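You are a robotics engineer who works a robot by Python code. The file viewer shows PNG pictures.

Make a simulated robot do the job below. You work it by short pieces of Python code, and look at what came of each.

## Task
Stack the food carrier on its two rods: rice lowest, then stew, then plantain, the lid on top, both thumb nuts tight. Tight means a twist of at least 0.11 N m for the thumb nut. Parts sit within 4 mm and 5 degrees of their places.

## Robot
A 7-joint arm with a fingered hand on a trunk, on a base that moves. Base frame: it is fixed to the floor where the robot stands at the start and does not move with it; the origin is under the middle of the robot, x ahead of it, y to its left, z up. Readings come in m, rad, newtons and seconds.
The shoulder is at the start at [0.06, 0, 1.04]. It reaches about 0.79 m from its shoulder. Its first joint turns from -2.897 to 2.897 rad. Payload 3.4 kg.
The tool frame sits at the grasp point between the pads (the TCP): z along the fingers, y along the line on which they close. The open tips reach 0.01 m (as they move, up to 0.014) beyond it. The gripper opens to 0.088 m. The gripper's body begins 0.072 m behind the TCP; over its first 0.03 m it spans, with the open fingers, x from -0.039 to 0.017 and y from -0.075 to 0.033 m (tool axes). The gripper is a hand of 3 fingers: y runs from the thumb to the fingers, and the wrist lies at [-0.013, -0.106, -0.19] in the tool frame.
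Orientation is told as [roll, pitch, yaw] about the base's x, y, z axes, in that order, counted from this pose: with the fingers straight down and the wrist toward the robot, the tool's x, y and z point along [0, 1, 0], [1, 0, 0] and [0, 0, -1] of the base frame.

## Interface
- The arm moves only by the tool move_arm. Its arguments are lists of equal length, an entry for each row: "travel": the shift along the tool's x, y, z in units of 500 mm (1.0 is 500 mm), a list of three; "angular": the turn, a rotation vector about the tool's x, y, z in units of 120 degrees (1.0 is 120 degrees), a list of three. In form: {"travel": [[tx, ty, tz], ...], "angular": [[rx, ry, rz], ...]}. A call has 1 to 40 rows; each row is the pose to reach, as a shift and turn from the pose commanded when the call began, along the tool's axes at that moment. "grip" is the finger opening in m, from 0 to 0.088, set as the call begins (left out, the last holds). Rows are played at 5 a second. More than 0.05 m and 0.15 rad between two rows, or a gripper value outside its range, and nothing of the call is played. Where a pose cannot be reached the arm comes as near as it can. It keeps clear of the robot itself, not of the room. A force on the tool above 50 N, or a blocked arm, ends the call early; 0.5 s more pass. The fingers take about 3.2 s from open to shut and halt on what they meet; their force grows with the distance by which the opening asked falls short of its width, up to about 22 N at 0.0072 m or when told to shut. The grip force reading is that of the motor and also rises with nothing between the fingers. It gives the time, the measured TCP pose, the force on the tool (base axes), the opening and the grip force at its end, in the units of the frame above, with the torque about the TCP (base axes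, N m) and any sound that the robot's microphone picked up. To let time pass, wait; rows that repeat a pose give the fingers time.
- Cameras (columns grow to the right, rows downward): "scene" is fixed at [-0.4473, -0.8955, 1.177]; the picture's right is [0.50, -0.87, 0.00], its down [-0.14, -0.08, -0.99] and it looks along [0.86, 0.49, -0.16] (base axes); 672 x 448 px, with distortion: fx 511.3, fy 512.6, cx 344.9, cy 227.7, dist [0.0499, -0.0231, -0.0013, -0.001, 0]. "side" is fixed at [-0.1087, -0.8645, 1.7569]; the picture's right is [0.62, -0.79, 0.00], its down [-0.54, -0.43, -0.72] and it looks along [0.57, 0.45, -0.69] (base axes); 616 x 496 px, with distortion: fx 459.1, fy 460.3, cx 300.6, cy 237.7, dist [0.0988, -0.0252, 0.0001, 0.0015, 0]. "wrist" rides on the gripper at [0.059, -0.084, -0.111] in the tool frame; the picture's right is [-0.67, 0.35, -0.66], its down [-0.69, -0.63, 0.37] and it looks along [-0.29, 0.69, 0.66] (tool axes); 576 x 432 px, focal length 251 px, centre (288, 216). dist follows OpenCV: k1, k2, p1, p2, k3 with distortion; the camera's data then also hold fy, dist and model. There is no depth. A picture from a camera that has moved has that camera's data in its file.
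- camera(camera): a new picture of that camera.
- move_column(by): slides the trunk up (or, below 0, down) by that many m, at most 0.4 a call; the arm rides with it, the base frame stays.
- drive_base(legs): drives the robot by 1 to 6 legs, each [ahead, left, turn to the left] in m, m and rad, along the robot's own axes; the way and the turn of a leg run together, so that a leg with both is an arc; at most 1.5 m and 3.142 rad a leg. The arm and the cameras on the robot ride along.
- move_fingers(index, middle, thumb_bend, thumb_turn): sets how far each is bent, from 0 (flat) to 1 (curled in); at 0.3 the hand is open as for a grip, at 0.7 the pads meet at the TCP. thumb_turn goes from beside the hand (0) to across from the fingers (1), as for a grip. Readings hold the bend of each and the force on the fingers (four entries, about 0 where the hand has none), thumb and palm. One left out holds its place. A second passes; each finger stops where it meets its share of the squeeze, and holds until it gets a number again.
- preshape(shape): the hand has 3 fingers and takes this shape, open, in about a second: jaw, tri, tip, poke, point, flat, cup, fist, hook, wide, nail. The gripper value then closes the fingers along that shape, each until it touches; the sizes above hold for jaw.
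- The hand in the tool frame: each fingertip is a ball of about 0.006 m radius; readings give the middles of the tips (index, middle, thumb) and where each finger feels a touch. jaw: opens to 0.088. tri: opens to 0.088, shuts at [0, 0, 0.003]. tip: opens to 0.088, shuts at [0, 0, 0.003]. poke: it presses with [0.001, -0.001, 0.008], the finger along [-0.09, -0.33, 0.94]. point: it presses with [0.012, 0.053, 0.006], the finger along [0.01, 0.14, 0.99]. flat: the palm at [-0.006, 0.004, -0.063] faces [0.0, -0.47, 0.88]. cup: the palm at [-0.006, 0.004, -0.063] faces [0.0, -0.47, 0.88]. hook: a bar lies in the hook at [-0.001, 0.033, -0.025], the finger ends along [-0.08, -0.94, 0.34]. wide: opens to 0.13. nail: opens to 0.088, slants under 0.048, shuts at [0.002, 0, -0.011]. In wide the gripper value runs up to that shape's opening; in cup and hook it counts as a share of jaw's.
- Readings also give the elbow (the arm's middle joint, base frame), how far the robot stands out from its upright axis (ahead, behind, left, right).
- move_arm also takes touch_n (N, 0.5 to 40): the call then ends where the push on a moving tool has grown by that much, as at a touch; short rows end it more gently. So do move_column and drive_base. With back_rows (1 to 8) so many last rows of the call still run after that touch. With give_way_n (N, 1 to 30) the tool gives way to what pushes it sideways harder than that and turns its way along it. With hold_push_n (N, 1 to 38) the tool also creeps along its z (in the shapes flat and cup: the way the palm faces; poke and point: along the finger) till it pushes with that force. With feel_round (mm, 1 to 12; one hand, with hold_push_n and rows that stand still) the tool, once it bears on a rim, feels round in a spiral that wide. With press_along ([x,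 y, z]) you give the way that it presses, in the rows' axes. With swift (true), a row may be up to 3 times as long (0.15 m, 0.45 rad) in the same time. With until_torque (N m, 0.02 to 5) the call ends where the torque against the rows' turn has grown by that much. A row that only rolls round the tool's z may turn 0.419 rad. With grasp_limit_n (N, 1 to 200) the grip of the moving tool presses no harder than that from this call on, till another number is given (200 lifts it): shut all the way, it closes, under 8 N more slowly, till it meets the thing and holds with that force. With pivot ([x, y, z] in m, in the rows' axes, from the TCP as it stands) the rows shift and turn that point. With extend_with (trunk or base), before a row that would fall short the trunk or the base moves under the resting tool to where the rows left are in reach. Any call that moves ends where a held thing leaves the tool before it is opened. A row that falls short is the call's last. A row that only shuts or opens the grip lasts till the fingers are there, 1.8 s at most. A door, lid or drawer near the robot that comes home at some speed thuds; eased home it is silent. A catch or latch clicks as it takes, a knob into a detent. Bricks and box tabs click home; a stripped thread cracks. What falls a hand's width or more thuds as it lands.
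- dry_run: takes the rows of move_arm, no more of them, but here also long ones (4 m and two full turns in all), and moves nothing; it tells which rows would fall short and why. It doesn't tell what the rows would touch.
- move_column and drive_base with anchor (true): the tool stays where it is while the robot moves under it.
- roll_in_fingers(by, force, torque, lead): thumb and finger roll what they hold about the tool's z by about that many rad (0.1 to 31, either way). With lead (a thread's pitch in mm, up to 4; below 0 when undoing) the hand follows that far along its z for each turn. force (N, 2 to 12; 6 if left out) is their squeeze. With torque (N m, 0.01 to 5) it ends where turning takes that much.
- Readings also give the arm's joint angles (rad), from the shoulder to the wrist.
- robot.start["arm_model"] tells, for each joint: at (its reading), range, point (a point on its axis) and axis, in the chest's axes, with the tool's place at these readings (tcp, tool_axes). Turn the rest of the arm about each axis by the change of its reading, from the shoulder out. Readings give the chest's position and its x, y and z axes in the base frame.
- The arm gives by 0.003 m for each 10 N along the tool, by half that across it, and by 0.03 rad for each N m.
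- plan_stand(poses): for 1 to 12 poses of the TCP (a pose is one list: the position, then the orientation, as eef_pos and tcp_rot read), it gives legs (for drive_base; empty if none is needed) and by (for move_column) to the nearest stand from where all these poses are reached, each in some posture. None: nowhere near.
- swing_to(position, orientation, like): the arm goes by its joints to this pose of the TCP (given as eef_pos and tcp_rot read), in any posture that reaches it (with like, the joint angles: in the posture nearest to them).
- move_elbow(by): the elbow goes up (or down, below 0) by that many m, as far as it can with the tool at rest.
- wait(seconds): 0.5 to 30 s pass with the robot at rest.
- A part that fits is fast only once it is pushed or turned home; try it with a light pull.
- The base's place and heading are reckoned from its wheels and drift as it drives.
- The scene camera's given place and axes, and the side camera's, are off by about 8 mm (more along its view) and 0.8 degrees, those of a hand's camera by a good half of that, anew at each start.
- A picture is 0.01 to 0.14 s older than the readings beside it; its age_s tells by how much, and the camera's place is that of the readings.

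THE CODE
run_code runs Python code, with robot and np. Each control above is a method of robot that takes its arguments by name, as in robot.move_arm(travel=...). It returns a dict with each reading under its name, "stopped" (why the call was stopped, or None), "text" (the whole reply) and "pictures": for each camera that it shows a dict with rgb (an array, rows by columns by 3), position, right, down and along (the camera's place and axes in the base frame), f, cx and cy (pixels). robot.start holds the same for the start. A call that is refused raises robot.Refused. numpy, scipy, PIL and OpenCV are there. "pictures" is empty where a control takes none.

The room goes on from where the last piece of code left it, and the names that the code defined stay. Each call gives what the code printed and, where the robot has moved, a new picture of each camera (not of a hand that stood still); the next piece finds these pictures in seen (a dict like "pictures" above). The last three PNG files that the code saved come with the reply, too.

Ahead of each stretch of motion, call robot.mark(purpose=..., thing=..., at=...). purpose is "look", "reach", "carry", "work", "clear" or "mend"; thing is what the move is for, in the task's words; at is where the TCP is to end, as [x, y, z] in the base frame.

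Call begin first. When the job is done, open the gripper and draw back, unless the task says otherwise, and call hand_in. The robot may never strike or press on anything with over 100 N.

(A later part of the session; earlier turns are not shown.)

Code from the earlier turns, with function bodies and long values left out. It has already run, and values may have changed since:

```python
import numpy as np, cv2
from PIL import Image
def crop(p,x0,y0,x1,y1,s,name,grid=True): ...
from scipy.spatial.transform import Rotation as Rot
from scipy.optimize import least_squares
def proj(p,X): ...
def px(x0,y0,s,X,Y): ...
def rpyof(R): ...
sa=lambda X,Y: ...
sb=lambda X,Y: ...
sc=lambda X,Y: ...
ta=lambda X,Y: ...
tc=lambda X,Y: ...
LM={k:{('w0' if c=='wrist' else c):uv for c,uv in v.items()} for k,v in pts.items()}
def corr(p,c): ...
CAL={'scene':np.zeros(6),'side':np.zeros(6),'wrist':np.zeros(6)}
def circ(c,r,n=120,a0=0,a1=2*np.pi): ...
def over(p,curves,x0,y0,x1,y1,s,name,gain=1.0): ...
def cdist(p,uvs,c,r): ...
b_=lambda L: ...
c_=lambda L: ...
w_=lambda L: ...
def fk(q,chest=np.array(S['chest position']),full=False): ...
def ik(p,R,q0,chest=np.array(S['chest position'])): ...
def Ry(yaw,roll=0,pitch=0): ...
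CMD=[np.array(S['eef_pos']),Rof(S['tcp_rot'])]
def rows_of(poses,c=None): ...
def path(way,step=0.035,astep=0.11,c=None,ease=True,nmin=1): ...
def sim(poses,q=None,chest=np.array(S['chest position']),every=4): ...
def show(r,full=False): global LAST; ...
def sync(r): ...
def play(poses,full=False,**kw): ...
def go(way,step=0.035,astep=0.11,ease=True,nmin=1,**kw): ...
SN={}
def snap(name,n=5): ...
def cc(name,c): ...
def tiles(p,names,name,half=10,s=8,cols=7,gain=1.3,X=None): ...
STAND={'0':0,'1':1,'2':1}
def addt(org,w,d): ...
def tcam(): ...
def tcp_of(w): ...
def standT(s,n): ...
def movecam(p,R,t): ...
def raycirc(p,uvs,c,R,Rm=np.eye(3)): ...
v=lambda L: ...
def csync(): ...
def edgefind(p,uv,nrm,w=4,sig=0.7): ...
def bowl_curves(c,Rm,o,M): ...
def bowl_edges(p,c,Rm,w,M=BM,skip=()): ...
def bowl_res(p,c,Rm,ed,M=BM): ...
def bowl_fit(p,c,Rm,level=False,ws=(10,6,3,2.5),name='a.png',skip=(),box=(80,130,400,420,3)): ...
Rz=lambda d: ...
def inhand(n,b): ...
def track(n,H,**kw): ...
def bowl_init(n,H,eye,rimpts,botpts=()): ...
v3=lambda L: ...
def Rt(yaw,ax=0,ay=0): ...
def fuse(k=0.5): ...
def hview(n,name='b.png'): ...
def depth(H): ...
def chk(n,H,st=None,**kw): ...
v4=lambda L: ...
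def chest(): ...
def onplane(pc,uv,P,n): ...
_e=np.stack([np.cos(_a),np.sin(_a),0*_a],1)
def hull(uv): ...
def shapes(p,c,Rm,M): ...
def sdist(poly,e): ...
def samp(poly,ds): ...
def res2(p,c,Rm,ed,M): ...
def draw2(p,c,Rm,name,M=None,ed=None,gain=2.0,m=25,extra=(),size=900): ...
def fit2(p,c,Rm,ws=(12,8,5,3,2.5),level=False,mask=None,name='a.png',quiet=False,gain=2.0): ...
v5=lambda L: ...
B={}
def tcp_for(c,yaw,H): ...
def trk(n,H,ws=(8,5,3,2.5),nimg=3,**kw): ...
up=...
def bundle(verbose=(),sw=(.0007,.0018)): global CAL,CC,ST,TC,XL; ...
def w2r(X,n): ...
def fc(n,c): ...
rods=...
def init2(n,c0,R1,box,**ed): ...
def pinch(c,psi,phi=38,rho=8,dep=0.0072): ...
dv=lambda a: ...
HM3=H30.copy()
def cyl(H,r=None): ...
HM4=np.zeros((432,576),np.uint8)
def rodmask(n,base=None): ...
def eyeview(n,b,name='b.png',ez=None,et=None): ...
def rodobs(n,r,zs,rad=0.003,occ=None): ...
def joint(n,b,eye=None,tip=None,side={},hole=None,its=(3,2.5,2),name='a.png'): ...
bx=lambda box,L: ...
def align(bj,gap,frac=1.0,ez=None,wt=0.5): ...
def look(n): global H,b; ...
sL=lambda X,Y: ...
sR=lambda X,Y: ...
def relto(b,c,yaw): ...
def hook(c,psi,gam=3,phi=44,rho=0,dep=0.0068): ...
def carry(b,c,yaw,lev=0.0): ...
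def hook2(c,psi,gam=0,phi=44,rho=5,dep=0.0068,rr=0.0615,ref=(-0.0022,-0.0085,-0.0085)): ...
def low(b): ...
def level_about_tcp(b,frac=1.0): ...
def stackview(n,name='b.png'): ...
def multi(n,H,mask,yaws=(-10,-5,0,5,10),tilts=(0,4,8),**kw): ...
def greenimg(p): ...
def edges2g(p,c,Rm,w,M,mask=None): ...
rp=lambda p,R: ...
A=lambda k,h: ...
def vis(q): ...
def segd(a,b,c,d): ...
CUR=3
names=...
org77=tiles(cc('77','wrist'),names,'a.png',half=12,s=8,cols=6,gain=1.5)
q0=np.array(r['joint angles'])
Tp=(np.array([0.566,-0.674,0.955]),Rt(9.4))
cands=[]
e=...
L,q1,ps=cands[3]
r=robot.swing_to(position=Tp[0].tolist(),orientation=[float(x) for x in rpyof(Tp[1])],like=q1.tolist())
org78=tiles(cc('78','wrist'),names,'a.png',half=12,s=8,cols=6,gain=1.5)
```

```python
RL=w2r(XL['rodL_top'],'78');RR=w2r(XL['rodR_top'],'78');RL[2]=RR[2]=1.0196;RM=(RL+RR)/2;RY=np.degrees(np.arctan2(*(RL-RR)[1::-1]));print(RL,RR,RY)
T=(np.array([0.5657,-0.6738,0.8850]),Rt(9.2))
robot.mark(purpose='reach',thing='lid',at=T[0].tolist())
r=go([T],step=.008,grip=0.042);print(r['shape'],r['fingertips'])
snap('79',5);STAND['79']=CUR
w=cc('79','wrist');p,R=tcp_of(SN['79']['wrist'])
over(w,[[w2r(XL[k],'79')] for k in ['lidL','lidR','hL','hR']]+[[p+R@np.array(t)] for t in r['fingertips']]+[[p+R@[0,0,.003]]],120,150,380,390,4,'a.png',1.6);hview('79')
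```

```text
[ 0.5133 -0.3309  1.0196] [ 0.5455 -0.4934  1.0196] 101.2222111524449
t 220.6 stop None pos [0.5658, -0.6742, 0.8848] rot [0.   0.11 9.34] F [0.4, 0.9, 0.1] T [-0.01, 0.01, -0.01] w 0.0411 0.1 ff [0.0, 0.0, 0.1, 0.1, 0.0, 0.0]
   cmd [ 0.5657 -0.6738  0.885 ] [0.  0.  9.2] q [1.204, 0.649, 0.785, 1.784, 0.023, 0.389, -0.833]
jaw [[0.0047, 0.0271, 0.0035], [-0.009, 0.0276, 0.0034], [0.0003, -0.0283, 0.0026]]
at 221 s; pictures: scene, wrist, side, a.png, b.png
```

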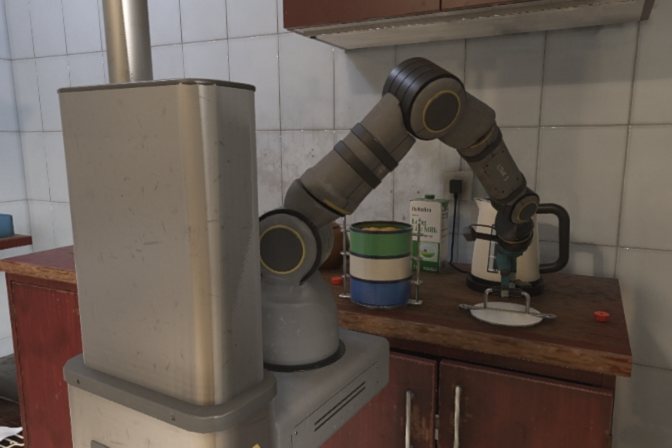

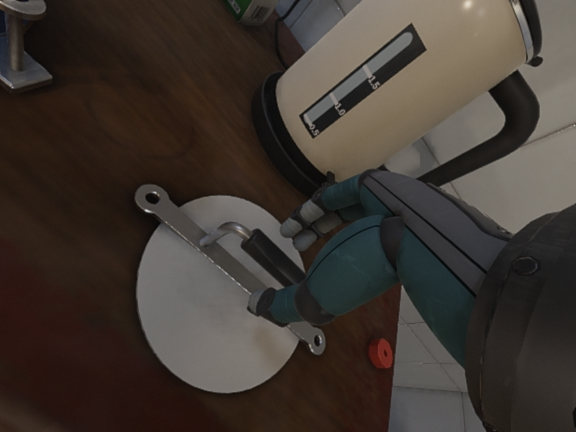

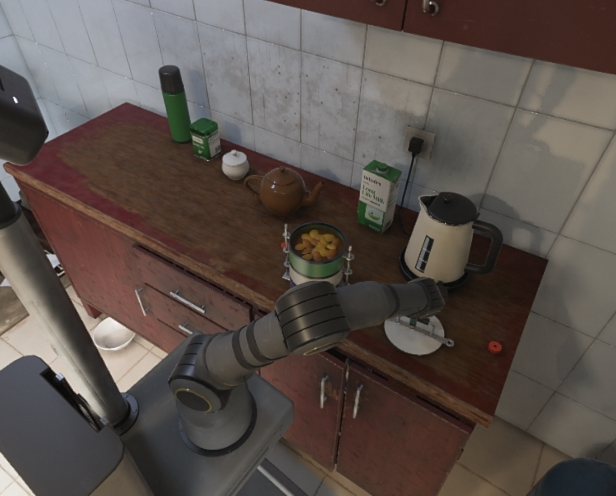

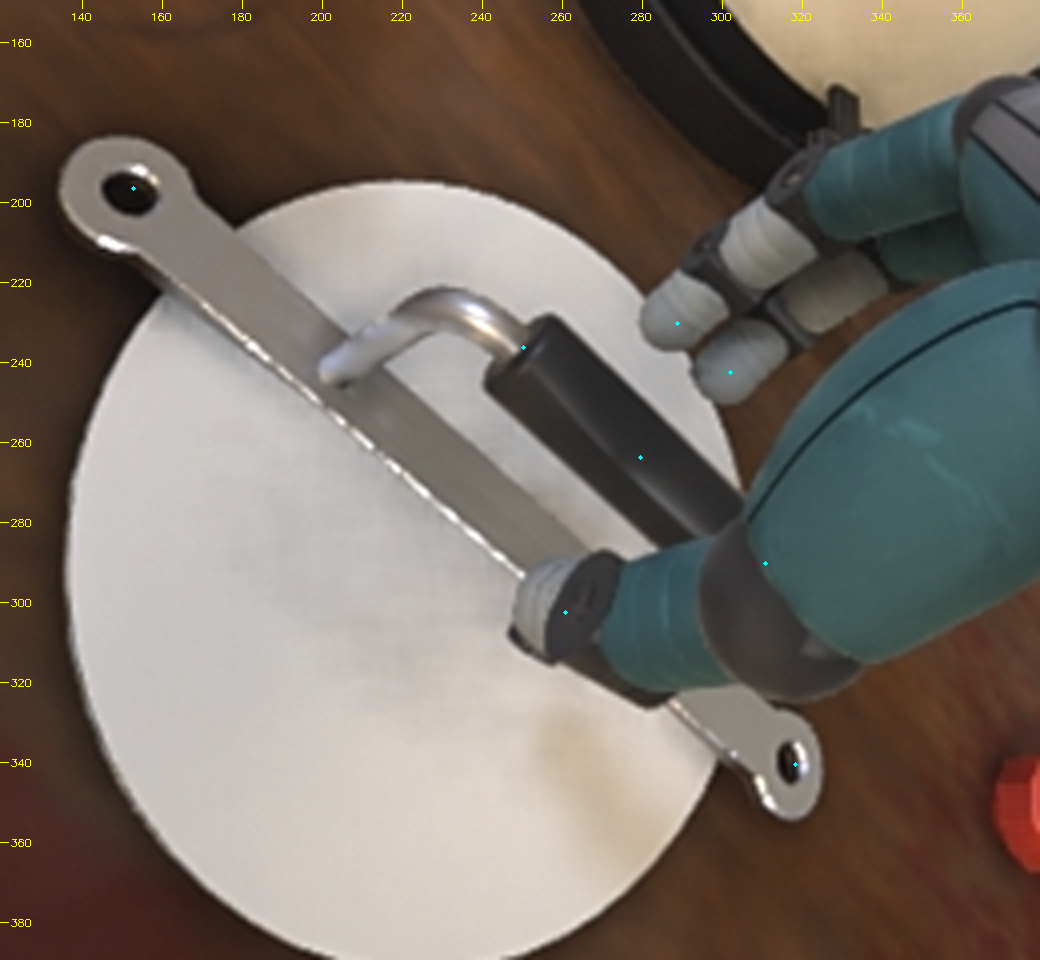

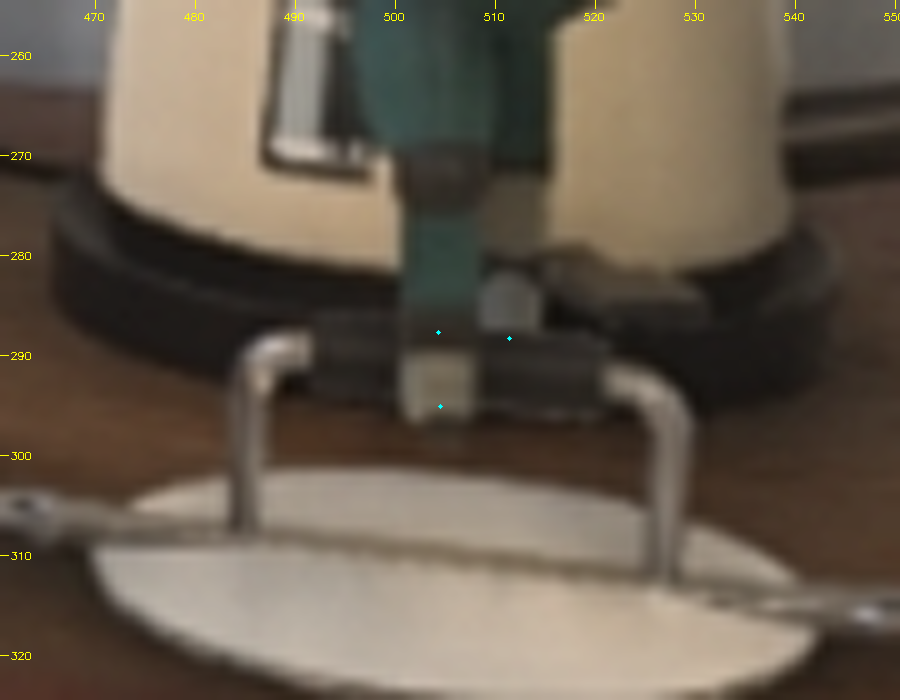

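```python
ML=dict(R=.0685,z=-.0035,t=.002,eo=.0097,et=.003)
def lshapes(p,c,Rm,M):
    W=lambda P:proj(p,c+P@Rm.T); C=lambda r,z,x=0,k=1:_e[::k]*r+[x,0,z]
    return dict(disc=hull(W(C(M['R'],M['z']))),eL=hull(W(np.vstack([C(M['eo'],0,.083,3),C(M['eo'],-M['et'],.083,3)]))),eR=hull(W(np.vstack([C(M['eo'],0,-.083,3),C(M['eo'],-M['et'],-.083,3)]))))
HMJ=(HM3|HM4).copy();cv2.fillPoly(HMJ,[np.array([(270,225),(300,195),(330,175),(365,165),(380,260),(300,265)],np.int32)],1)
def ledges(p,c,Rm,w,M):
    sh=lshapes(p,c,Rm,M);res={}
    bar=hull(proj(p,c+np.array([[x,y,z] for x in (-.078,.078) for y in (-.008,.008) for z in (0,-M['et'])])@Rm.T))
    for k,poly in sh.items():
        uv,n=samp(poly,4 if k=='disc' else 2); ui=np.clip(uv.astype(int),0,[575,431])
        ok=(uv[:,0]>5)&(uv[:,1]<425)&(HMJ[ui[:,1],ui[:,0]]==0)&(sdist(bar,uv)>2)
        if ok.any(): e,s=edgefind(p,uv[ok],n[ok],w); res[k]=e[s>2.5]
    return res
def lres(p,c,Rm,ed,M):
    sh=lshapes(p,c,Rm,M); return np.concatenate([sdist(sh[k],e) for k,e in ed.items() if len(e)])
def ldraw(p,c,Rm,ed,name='a.png',gain=1.6,extra=(),box=(120,170,350,405),s=4):
    im=over(p,[c+(_e[::10]*.0042+[sg*.083,0,0])@Rm.T for sg in (1,-1)]+[np.array(x) for x in extra],*box,s,None,gain)
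    for k,poly in lshapes(p,c,Rm,ML).items():
        for u in (samp(poly,3)[0]-box[:2]+.5)*s: cv2.circle(im,tuple(map(int,u.round())),1,(0,255,255),-1)
    for k,e in ed.items():
        for u in (e-box[:2]+.5)*s: cv2.circle(im,tuple(map(int,u.round())),1,(255,0,0),-1)
    Image.fromarray(im).save(name)
# calibrate the model on the two views with the lid lying flat
cL=(w2r(XL['lidL'],'78')+w2r(XL['lidR'],'78'))/2
holes={'78':{1:LM['lidL']['w78'],-1:LM['lidR']['w78']},'79':{1:px(120,150,4,130,190),-1:px(120,150,4,792,762)}}
x=np.r_[np.zeros(6),ML['R'],ML['z'],ML['eo'],ML['et']]
def unp(x): return {n:(cL+[x[3*i],x[3*i+1],0],Rz(99+np.degrees(x[3*i+2]))) for i,n in enumerate(holes)},dict(R=x[6],z=x[7],eo=x[8],et=x[9])
for wd in (4,2.5,2):
    ps,M=unp(x);ED={n:ledges(cc(n,'wrist'),*ps[n],wd,M) for n in ps}
    def ff(x):
        ps,M=unp(x); return np.concatenate([lres(cc(n,'wrist'),*ps[n],ED[n],M) for n in ps]+[3*(proj(cc(n,'wrist'),ps[n][0]+ps[n][1]@[sg*.083,0,0])-holes[n][sg]) for n in ps for sg in (1,-1)])
    s=least_squares(ff,x,x_scale=.001,loss='cauchy',f_scale=.5);x=s.x
ps,ML=unp(x);print(x,np.sqrt(np.median(s.fun**2)),s.fun[-8:]/3)
HL=inhand('79',ps['79']);print(HL[0])
def ltrk(n,H,ws=(6,4,2.5,2),name='a.png',**kw):
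    if n not in SN: snap(n,5);STAND[n]=CUR
    p,R=tcp_of(SN[n]['wrist']);w=cc(n,'wrist');c,Rm=p+R@H[0],R@H[1]
    for wd in ws:
        ed=ledges(w,c,Rm,wd,ML)
        s=least_squares(lambda x:np.r_[lres(w,c+x[:3],Rot.from_rotvec(x[3:]).as_matrix()@Rm,ed,ML),x],np.zeros(6),loss='cauchy',f_scale=wd/6,x_scale=[.001]*3+[.02]*3,max_nfev=30)
        c=c+s.x[:3];Rm=Rot.from_rotvec(s.x[3:]).as_matrix()@Rm
    H1=inhand(n,(c,Rm));B[n]=(c,Rm)
    print('lid',c,Rot.from_matrix(Rm).as_euler('xyz',degrees=True).round(2),'med',np.sqrt(np.median(s.fun**2)).round(2),'moved in hand',((H1[0]-H[0])*1000).round(1),np.degrees(Rot.from_matrix(H1[1]@H[1].T).as_rotvec()).round(2),'handle in tool',((H1[0]+H1[1]@[0,0,.0396])*1000).round(1))
    if name: ldraw(w,c,Rm,ed,name,**kw)
    return (c,Rm),H1
r=play([tuple(CMD)],grip=0.0,grasp_limit_n=14);print(r['fingertips'],r.get('touch'))
b,H=ltrk('80',HL)
```

```text
[-0.0004  0.0001  0.0012 -0.0002  0.0001  0.0022  0.0691 -0.0056  0.0096  0.0029] 0.20540948546211268 [ 0.0423  0.5425 -0.4257  0.0145  0.5813 -0.1474  0.559   0.1223]
[-0.0008 -0.0006  0.0416]
t 222.5 stop None pos [0.5657, -0.6742, 0.8844] rot [0.   0.11 9.34] F [-0.3, -0.2, 0.3] T [0.0, 0.04, 0.02] w 0.0105 13.9 ff [8.4, 4.7, 0.0, 0.0, 13.4, 0.1]
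   cmd [ 0.5657 -0.6738  0.885 ] [0.  0.  9.2] q [1.204, 0.649, 0.784, 1.785, 0.023, 0.387, -0.833]
[[0.0047, 0.0101, 0.0023], [-0.0097, 0.0105, 0.0037], [0.0005, -0.0138, 0.0018]] [[0.0043, 0.0071, 0.0024], [-0.0084, 0.0065, 0.0032], [-0.0001, -0.0087, 0.0031]]
lid [ 0.5648 -0.6745  0.8426] [-0.25  0.08 98.26] med 0.1 moved in hand [-0.2 -0.2  0.1] [-0.28 -0.08  0.87] handle in tool [-1.  -1.1  2.1]
at 223 s; pictures: scene, wrist, side, a.png
```

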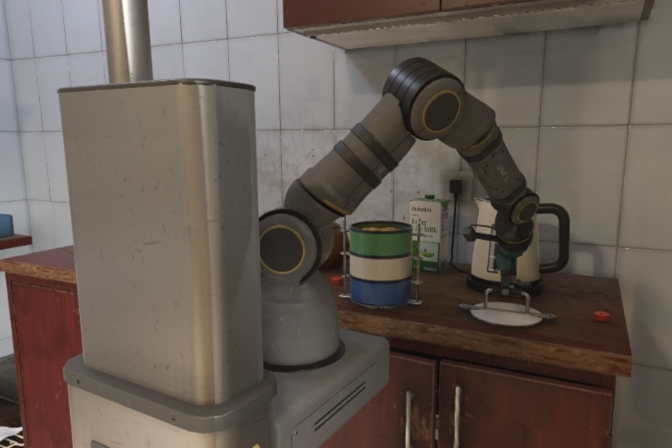

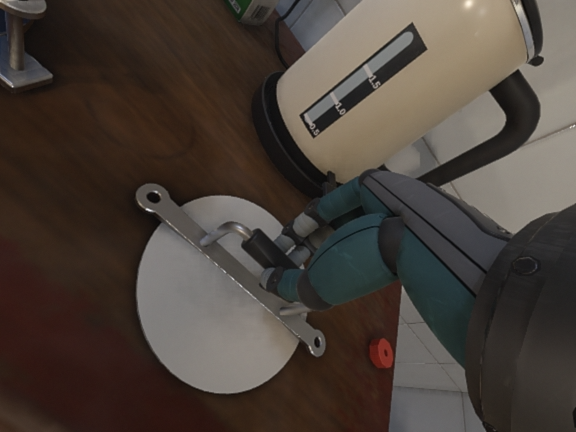

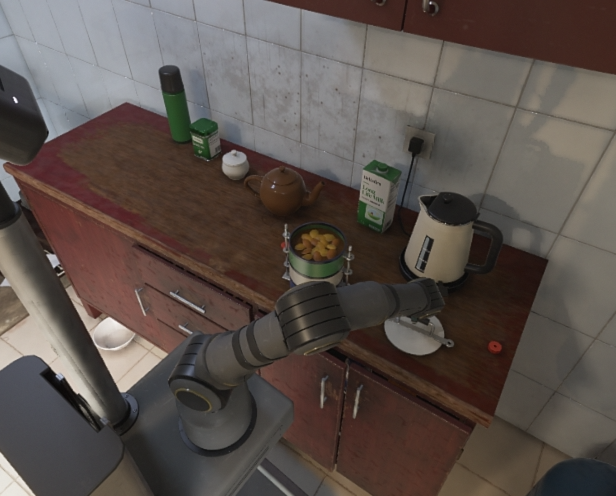

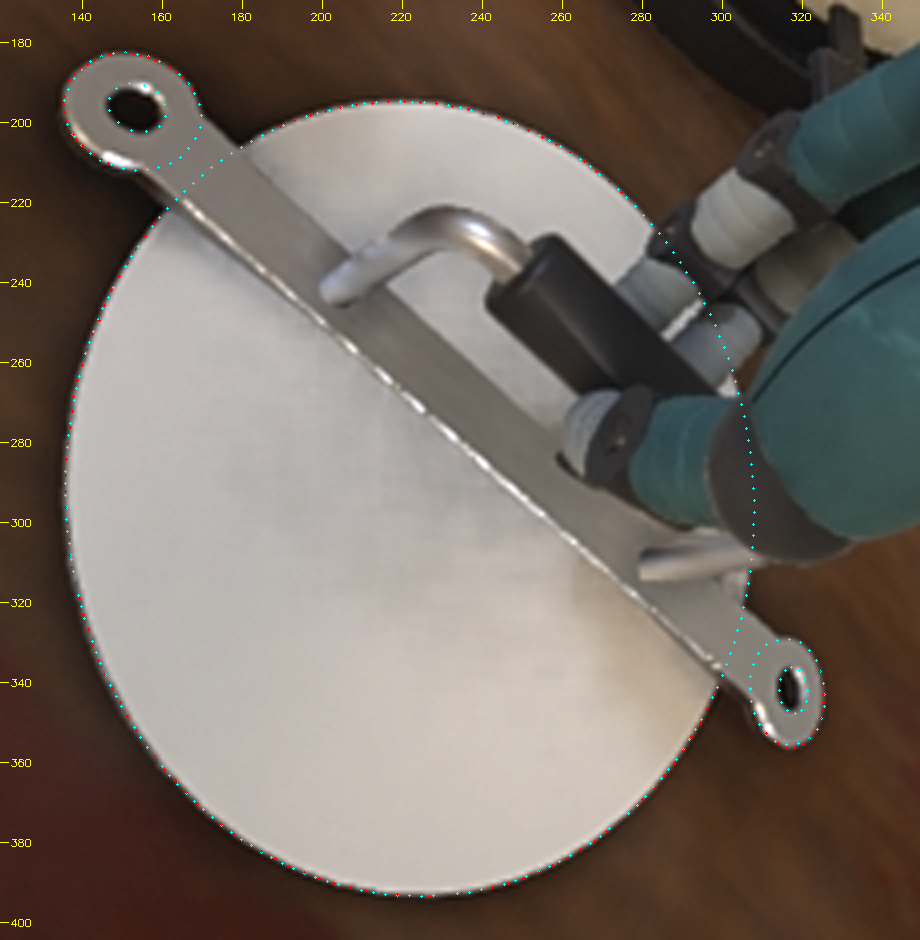

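```python
way=[carry(b,b[0]+[0,0,.03],98.3,0),carry(b,[0.558,-0.662,0.97],99,0),carry(b,[0.55,-0.62,1.048],100,0),carry(b,[0.536,-0.48,1.060],RY,.5),carry(b,[RM[0],RM[1],1.042],RY,.5)]
P=path(way,.028,.08);d=robot.dry_run(**rows_of(P));print(len(P),d['text']);assert d['text'].startswith('every row')
robot.mark(purpose='carry',thing='lid',at=way[-1][0].tolist())
r=play(P)
b,H=ltrk('81',H,extra=rods(),box=(100,170,350,415))
def lview(n,b,name='b.png'): eyeview(n,b,name,ez=0,et=ML['et'])
lview('81',b)
```

```text
18 every row is in reach
fingertips at the last pose, as now bent (base frame): [[0.539, -0.404, 1.081], [0.542, -0.418, 1.081], [0.517, -0.414, 1.082]]
t 226.6 stop None pos [0.5296, -0.4127, 1.084] rot [-0.29  0.23 12.03] F [-0.3, -0.6, -2.4] T [-0.01, 0.03, 0.02] w 0.0097 14.1 ff [8.6, 6.0, 0.0, 0.0, 14.5, 0.1]
   cmd [ 0.5302 -0.4109  1.0837] [-0.05  0.22 12.23] q [1.237, -0.368, 1.119, 1.895, 0.658, 0.85, -0.564]
lid [ 0.5298 -0.4108  1.0423] [ -2.41  -0.47 102.1 ] med 0.15 moved in hand [1.2 0.8 0.3] [-2.39  0.67 -1.18] handle in tool [-0.3 -2.   2.4]
   eye-rod 1 [-0.7  1.3 20.4]
   eye-rod -1 [ 1.9  1.5 19.1]
at 227 s; pictures: scene, wrist, side, a.png, b.png
```

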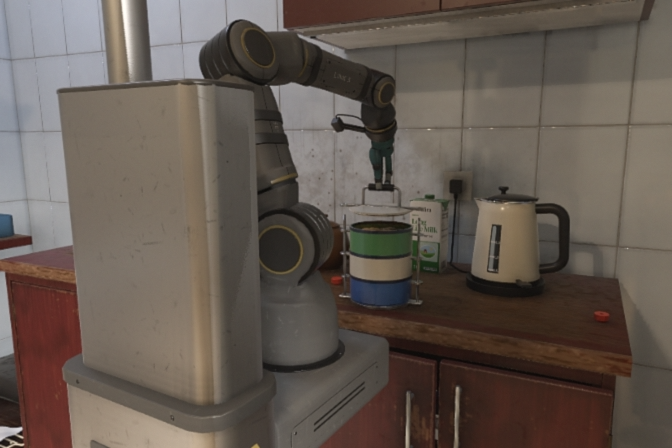

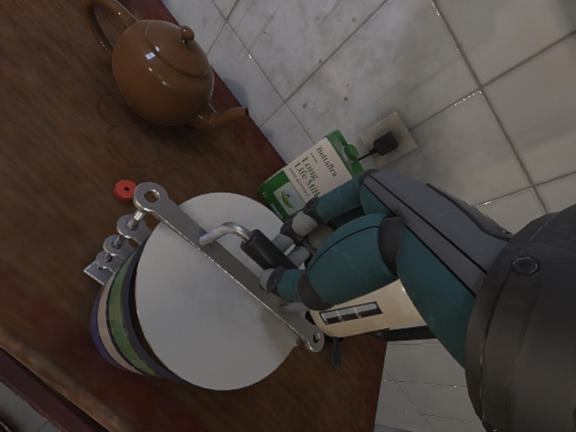

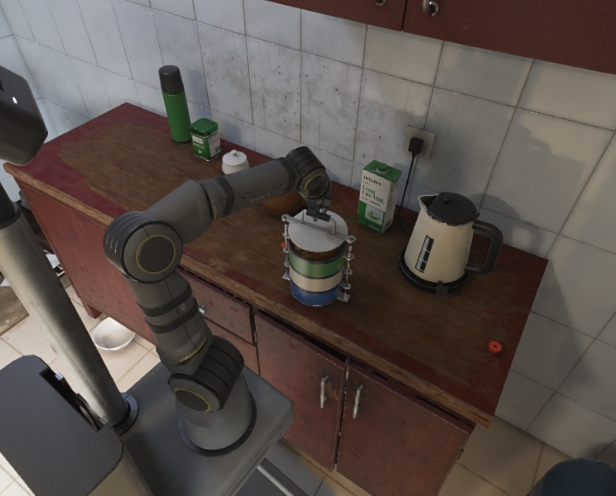

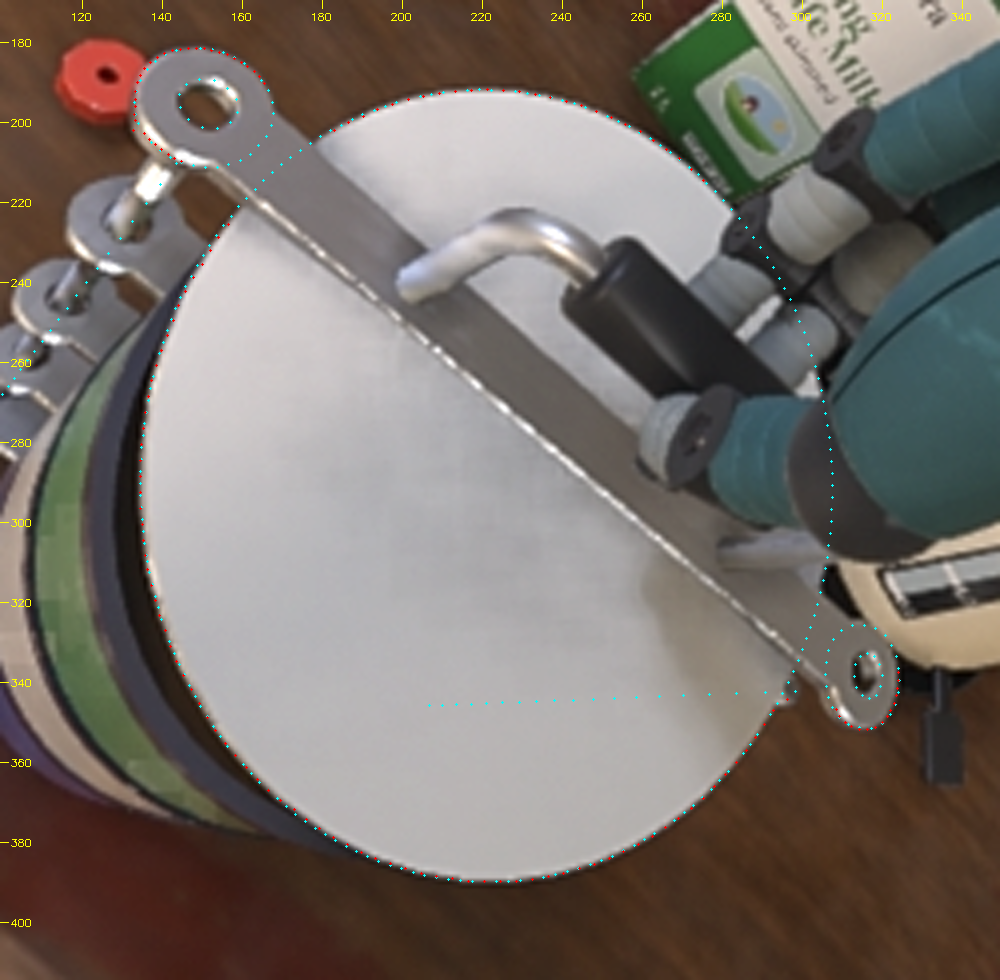

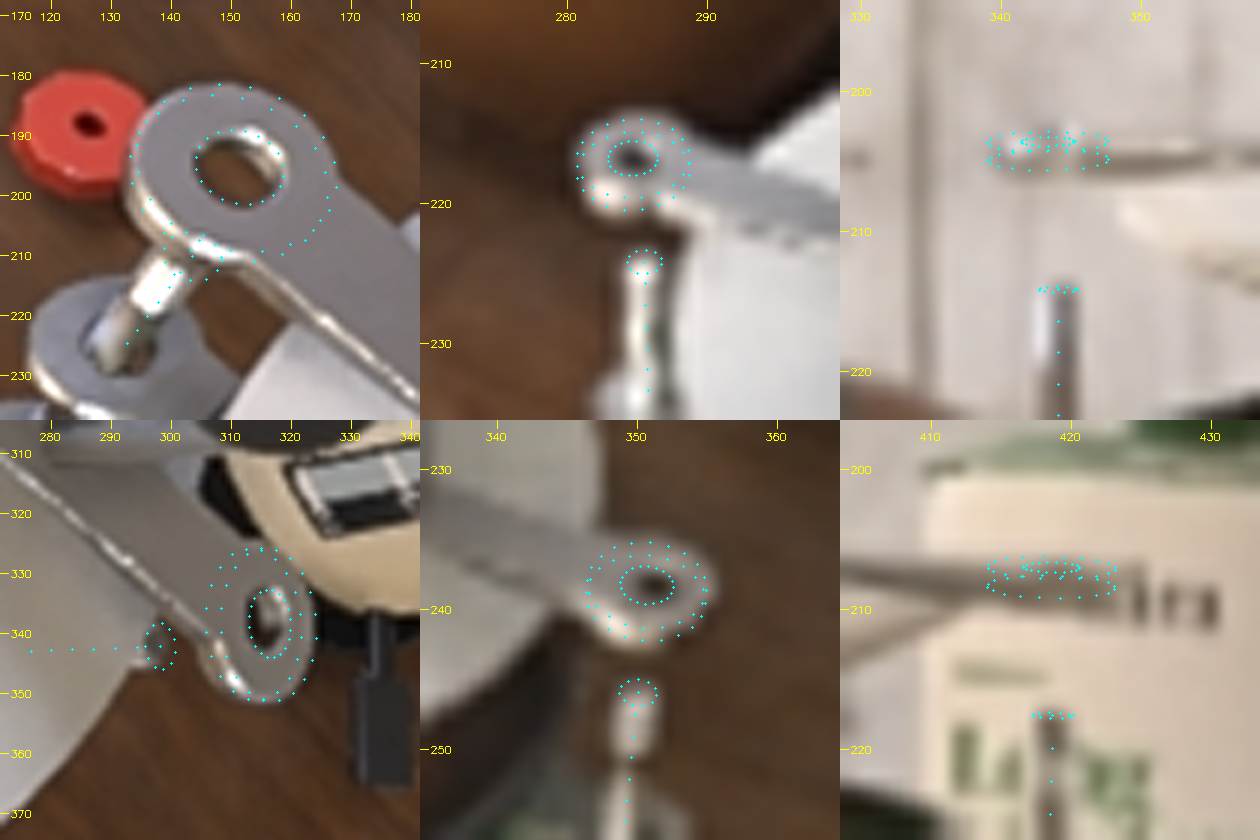

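```python
T=relto(b,[RM[0],RM[1]+.0005,1.0196+.003+.004],RY);print((T[0]-CMD[0])*1000,np.degrees(Rot.from_matrix(T[1]@CMD[1].T).as_rotvec()))
robot.mark(purpose='carry',thing='lid',at=T[0].tolist())
r=go([T],step=.005,astep=.015,nmin=3)
b,H=ltrk('82',H,extra=rods(),box=(100,170,350,415))
lview('82',b)
org82=tiles(cc('82','wrist'),names,'c.png',half=12,s=8,cols=6,gain=1.4,X={k:w2r(XL[k],'82') for k in names})
```

```text
[  1.1891  -0.1609 -15.7255] [-0.949   2.2678 -0.8665]
t 228.1 stop None pos [0.5313, -0.4099, 1.0683] rot [-0.52  2.52 11.46] F [0.0, 0.5, -1.4] T [-0.03, 0.03, -0.03] w 0.0098 14.0 ff [8.9, 5.0, 0.0, 0.0, 13.7, 0.0]
   cmd [ 0.5313 -0.4111  1.0679] [-0.52  2.63 11.35] q [1.307, -0.34, 1.22, 1.894, 0.604, 0.833, -0.517]
lid [ 0.5304 -0.412   1.0273] [-0.68 -0.41 99.64] med 0.15 moved in hand [ 0.4  0.4 -0.1] [-0.58  0.37  2.01] handle in tool [-0.1 -2.   2.4]
   eye-rod 1 [3.2 0.8 5.3]
   eye-rod -1 [-1.2 -0.4  4.2]
at 228 s; pictures: scene, wrist, side, a.png, b.png, c.png
```

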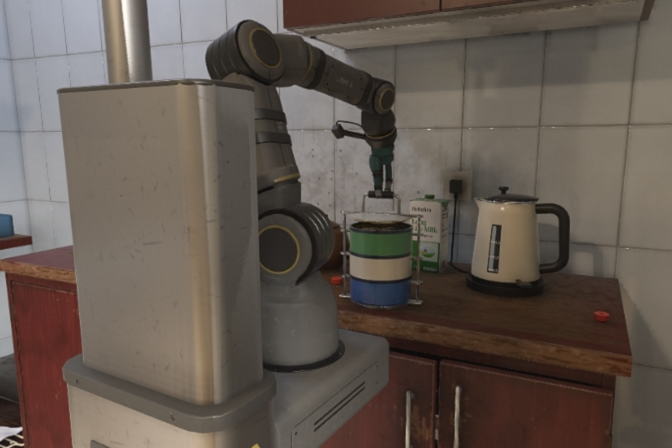

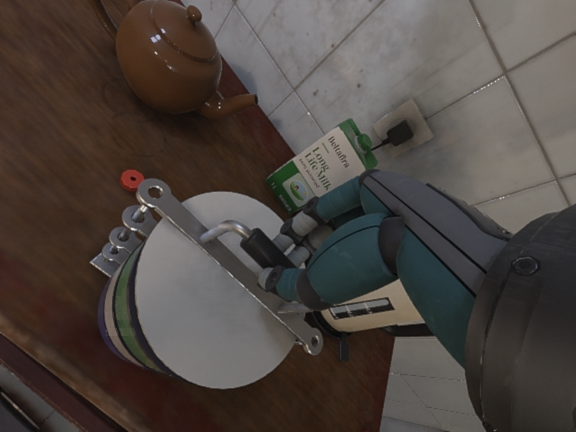

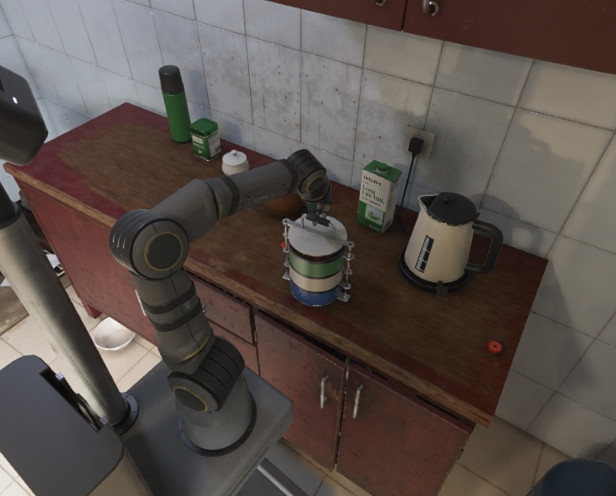

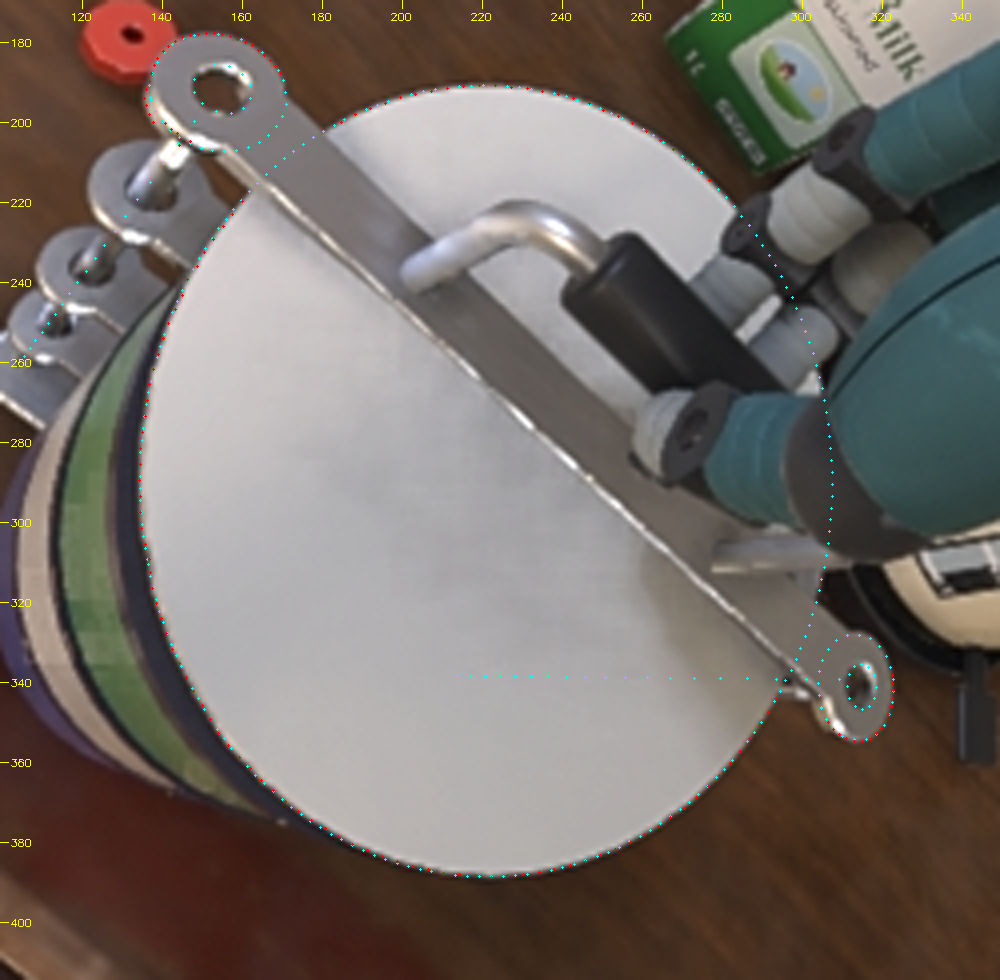

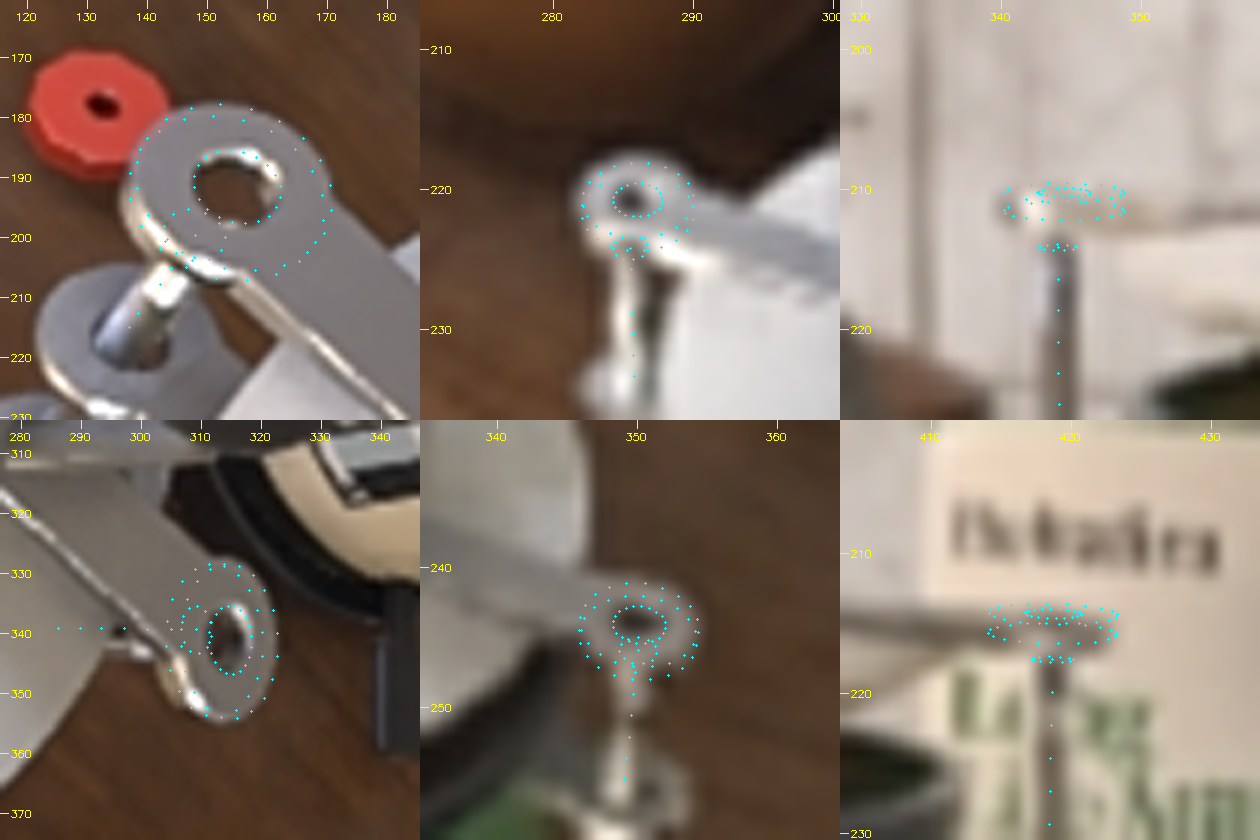

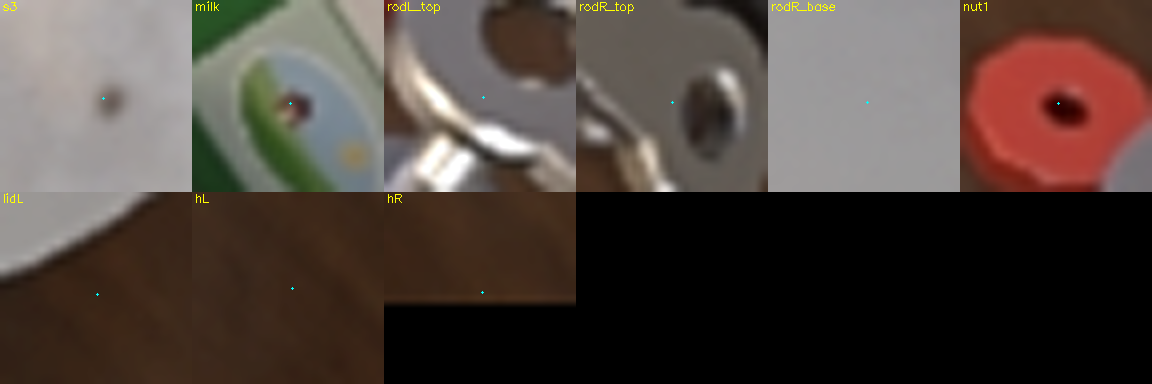

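```python
addt(org82,'w82',{'s3':(110,102),'milk':(295,107),'nut1':(1065,110)})
bj=(b[0]+[0,.0004,0],b[1])
T=align(bj,.0025,ez=-ML['et']);print((T[0]-CMD[0])*1000,np.degrees(Rot.from_matrix(T[1]@CMD[1].T).as_rotvec()))
robot.mark(purpose='carry',thing='lid',at=(T[0]-[0,0,.02]).tolist())
r=go([T],step=.002,astep=.012,nmin=2)
b,H=ltrk('83',H,extra=rods(),box=(100,170,350,415));lview('83',b)
err=[np.linalg.norm((b[0]+b[1]@[sg*.083,0,0]-rr)[:2]) for sg,rr in ((1,RL),(-1,RR))];print(err)
if max(err)<.0014:
    P=[up(CMD,-.0015*k) for k in (1,2,3,4)]+[up(CMD,-.006-.002*k) for k in range(1,10)]
    r=play(P,touch_n=3);print(r.get('sound'))
    b,H=ltrk('84',H,extra=rods(),box=(100,170,350,415));lview('84',b);stackview('84','c.png')
```

```text
[-1.0149 -0.5568 -1.6551] [ 0.     -0.      1.5826]
t 229.3 stop None pos [0.5305, -0.4115, 1.0674] rot [-0.8   2.64 12.66] F [0.0, -0.8, -2.6] T [0.05, 0.0, 0.0] w 0.0098 13.7 ff [9.0, 5.1, 0.0, 0.0, 13.7, 0.1]
   cmd [ 0.5303 -0.4116  1.0663] [-0.52  2.63 12.94] q [1.295, -0.328, 1.208, 1.899, 0.606, 0.827, -0.543]
lid [ 0.5282 -0.4119  1.026 ] [ -0.87  -0.16 100.8 ] med 0.14 moved in hand [-0.1  0.   0. ] [-0.09 -0.15  0.08] handle in tool [-0.1 -2.1  2.4]
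   eye-rod 1 [-0.6  0.6  3.7]
   eye-rod -1 [-1.7 -0.   3.2]
[np.float64(0.0008307253762021064), np.float64(0.0017595861043608178)]
at 229 s; pictures: scene, wrist, side, a.png, b.png
```

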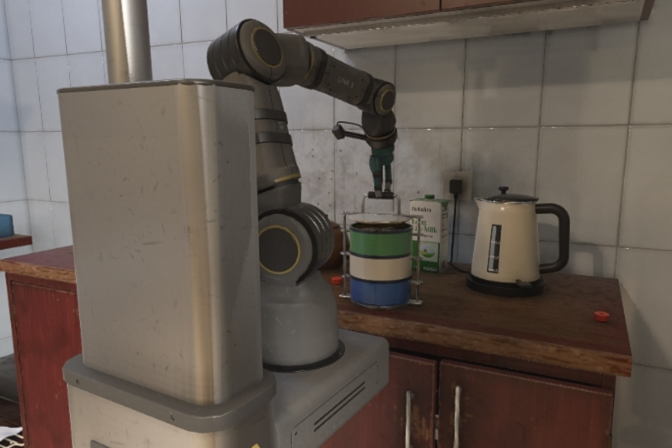

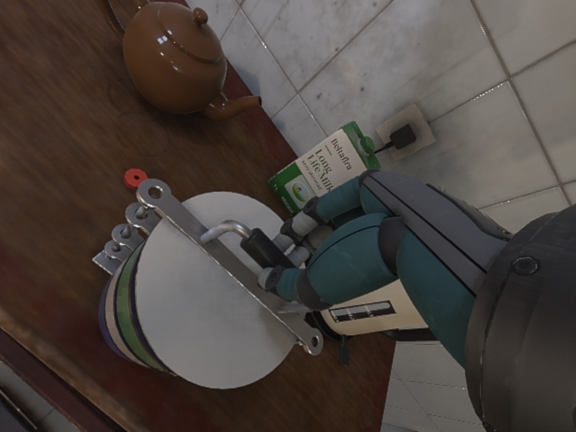

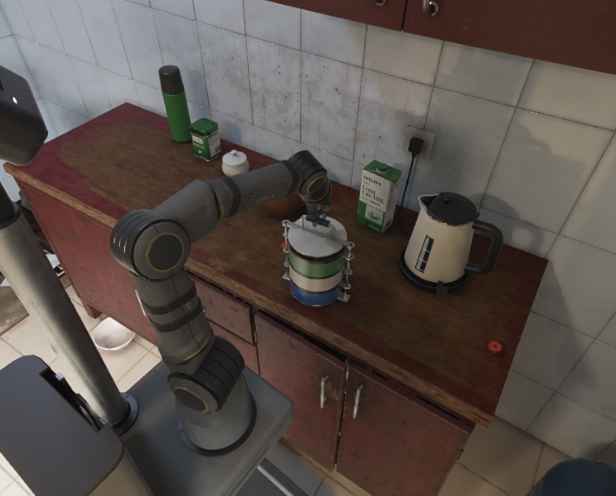

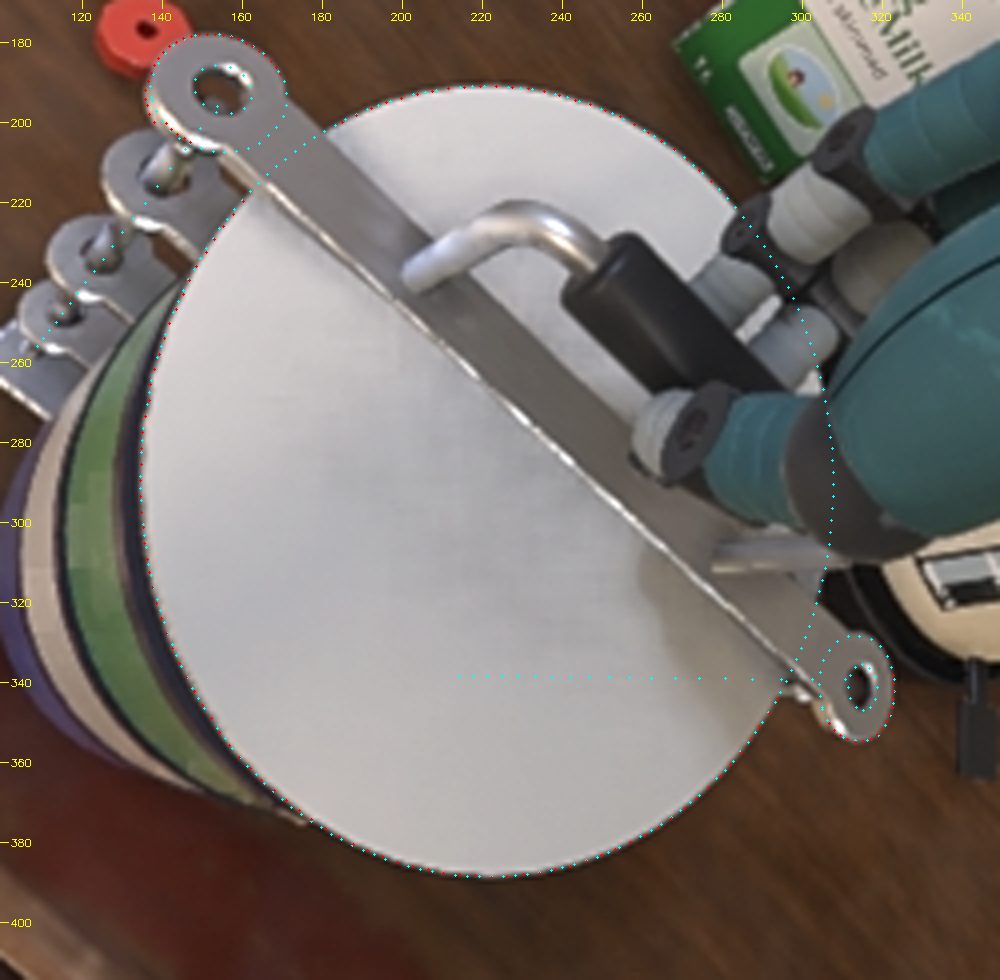

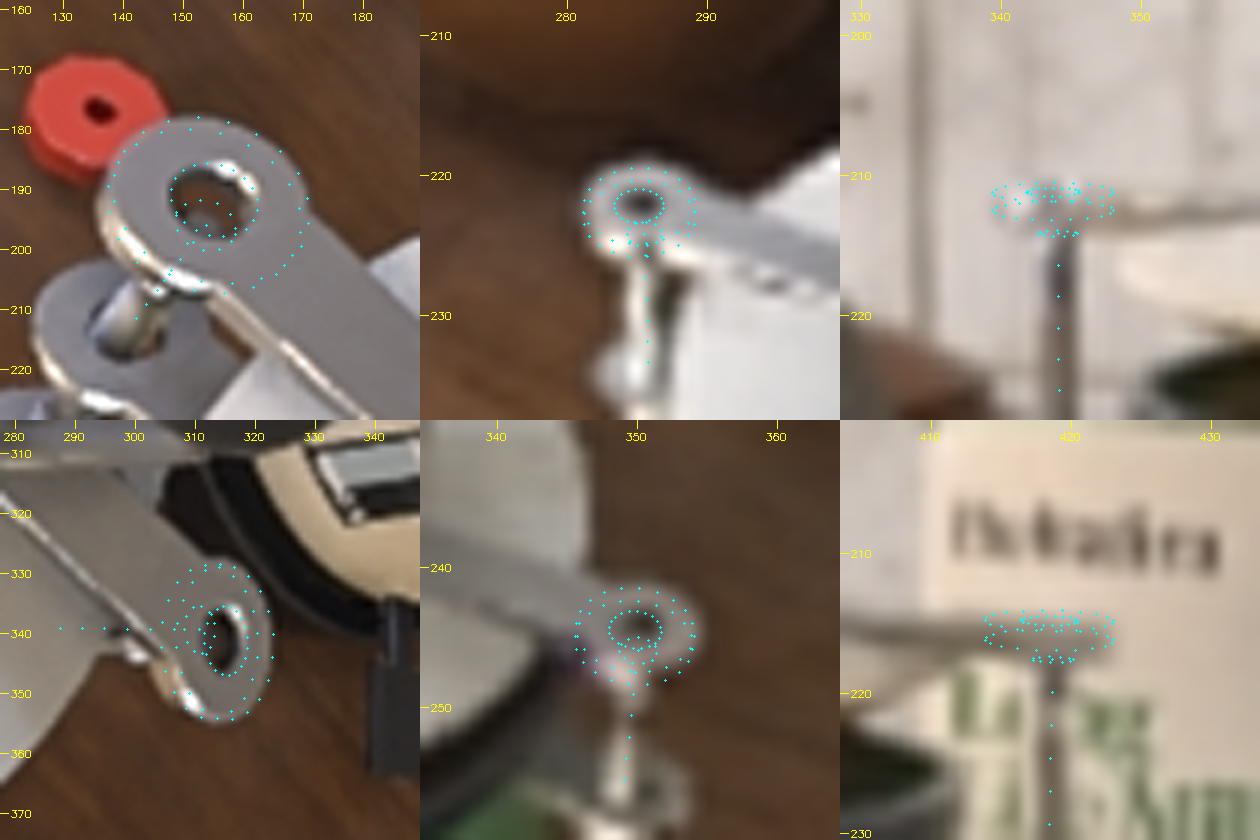

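```python
T=(CMD[0]+[.0004,-.0001,0],Rz(.2)@CMD[1])
P=[up(T,-.0015*k) for k in (1,2,3,4)]+[up(T,-.006-.002*k) for k in range(1,11)]
r=play(P,touch_n=3);print(r.get('sound'))
b,H=ltrk('84',H,extra=rods(),box=(100,170,350,415));lview('84',b);stackview('84','c.png')
```

```text
t 232.3 stop stopped in row 13: the force on the tool changed by as much as was asked; the commanded pose now lies on the row's line, as far along as the tool got pos [0.5302, -0.4122, 1.0486] rot [-0.69  2.58 12.83] F [0.5, 0.9, -0.9] T [0.02, 0.01, 0.0] w 0.0097 14.1 ff [8.9, 5.7, 0.1, 0.0, 14.3, 0.0]
   cmd [ 0.5302 -0.4122  1.0486] [-0.69  2.58 12.83] q [1.295, -0.305, 1.236, 1.948, 0.6, 0.764, -0.552]
None
lid [ 0.5283 -0.414   1.007 ] [ -0.39   0.13 101.27] med 0.14 moved in hand [-0.4 -0.3 -0.2] [ 0.41 -0.25 -0.4 ] handle in tool [-0.3 -2.   2.2]
   eye-rod 1 [ -1.1  -1.7 -15.7]
   eye-rod -1 [ -0.9  -2.  -15.4]
at 232 s; pictures: scene, wrist, side, a.png, b.png, c.png
```

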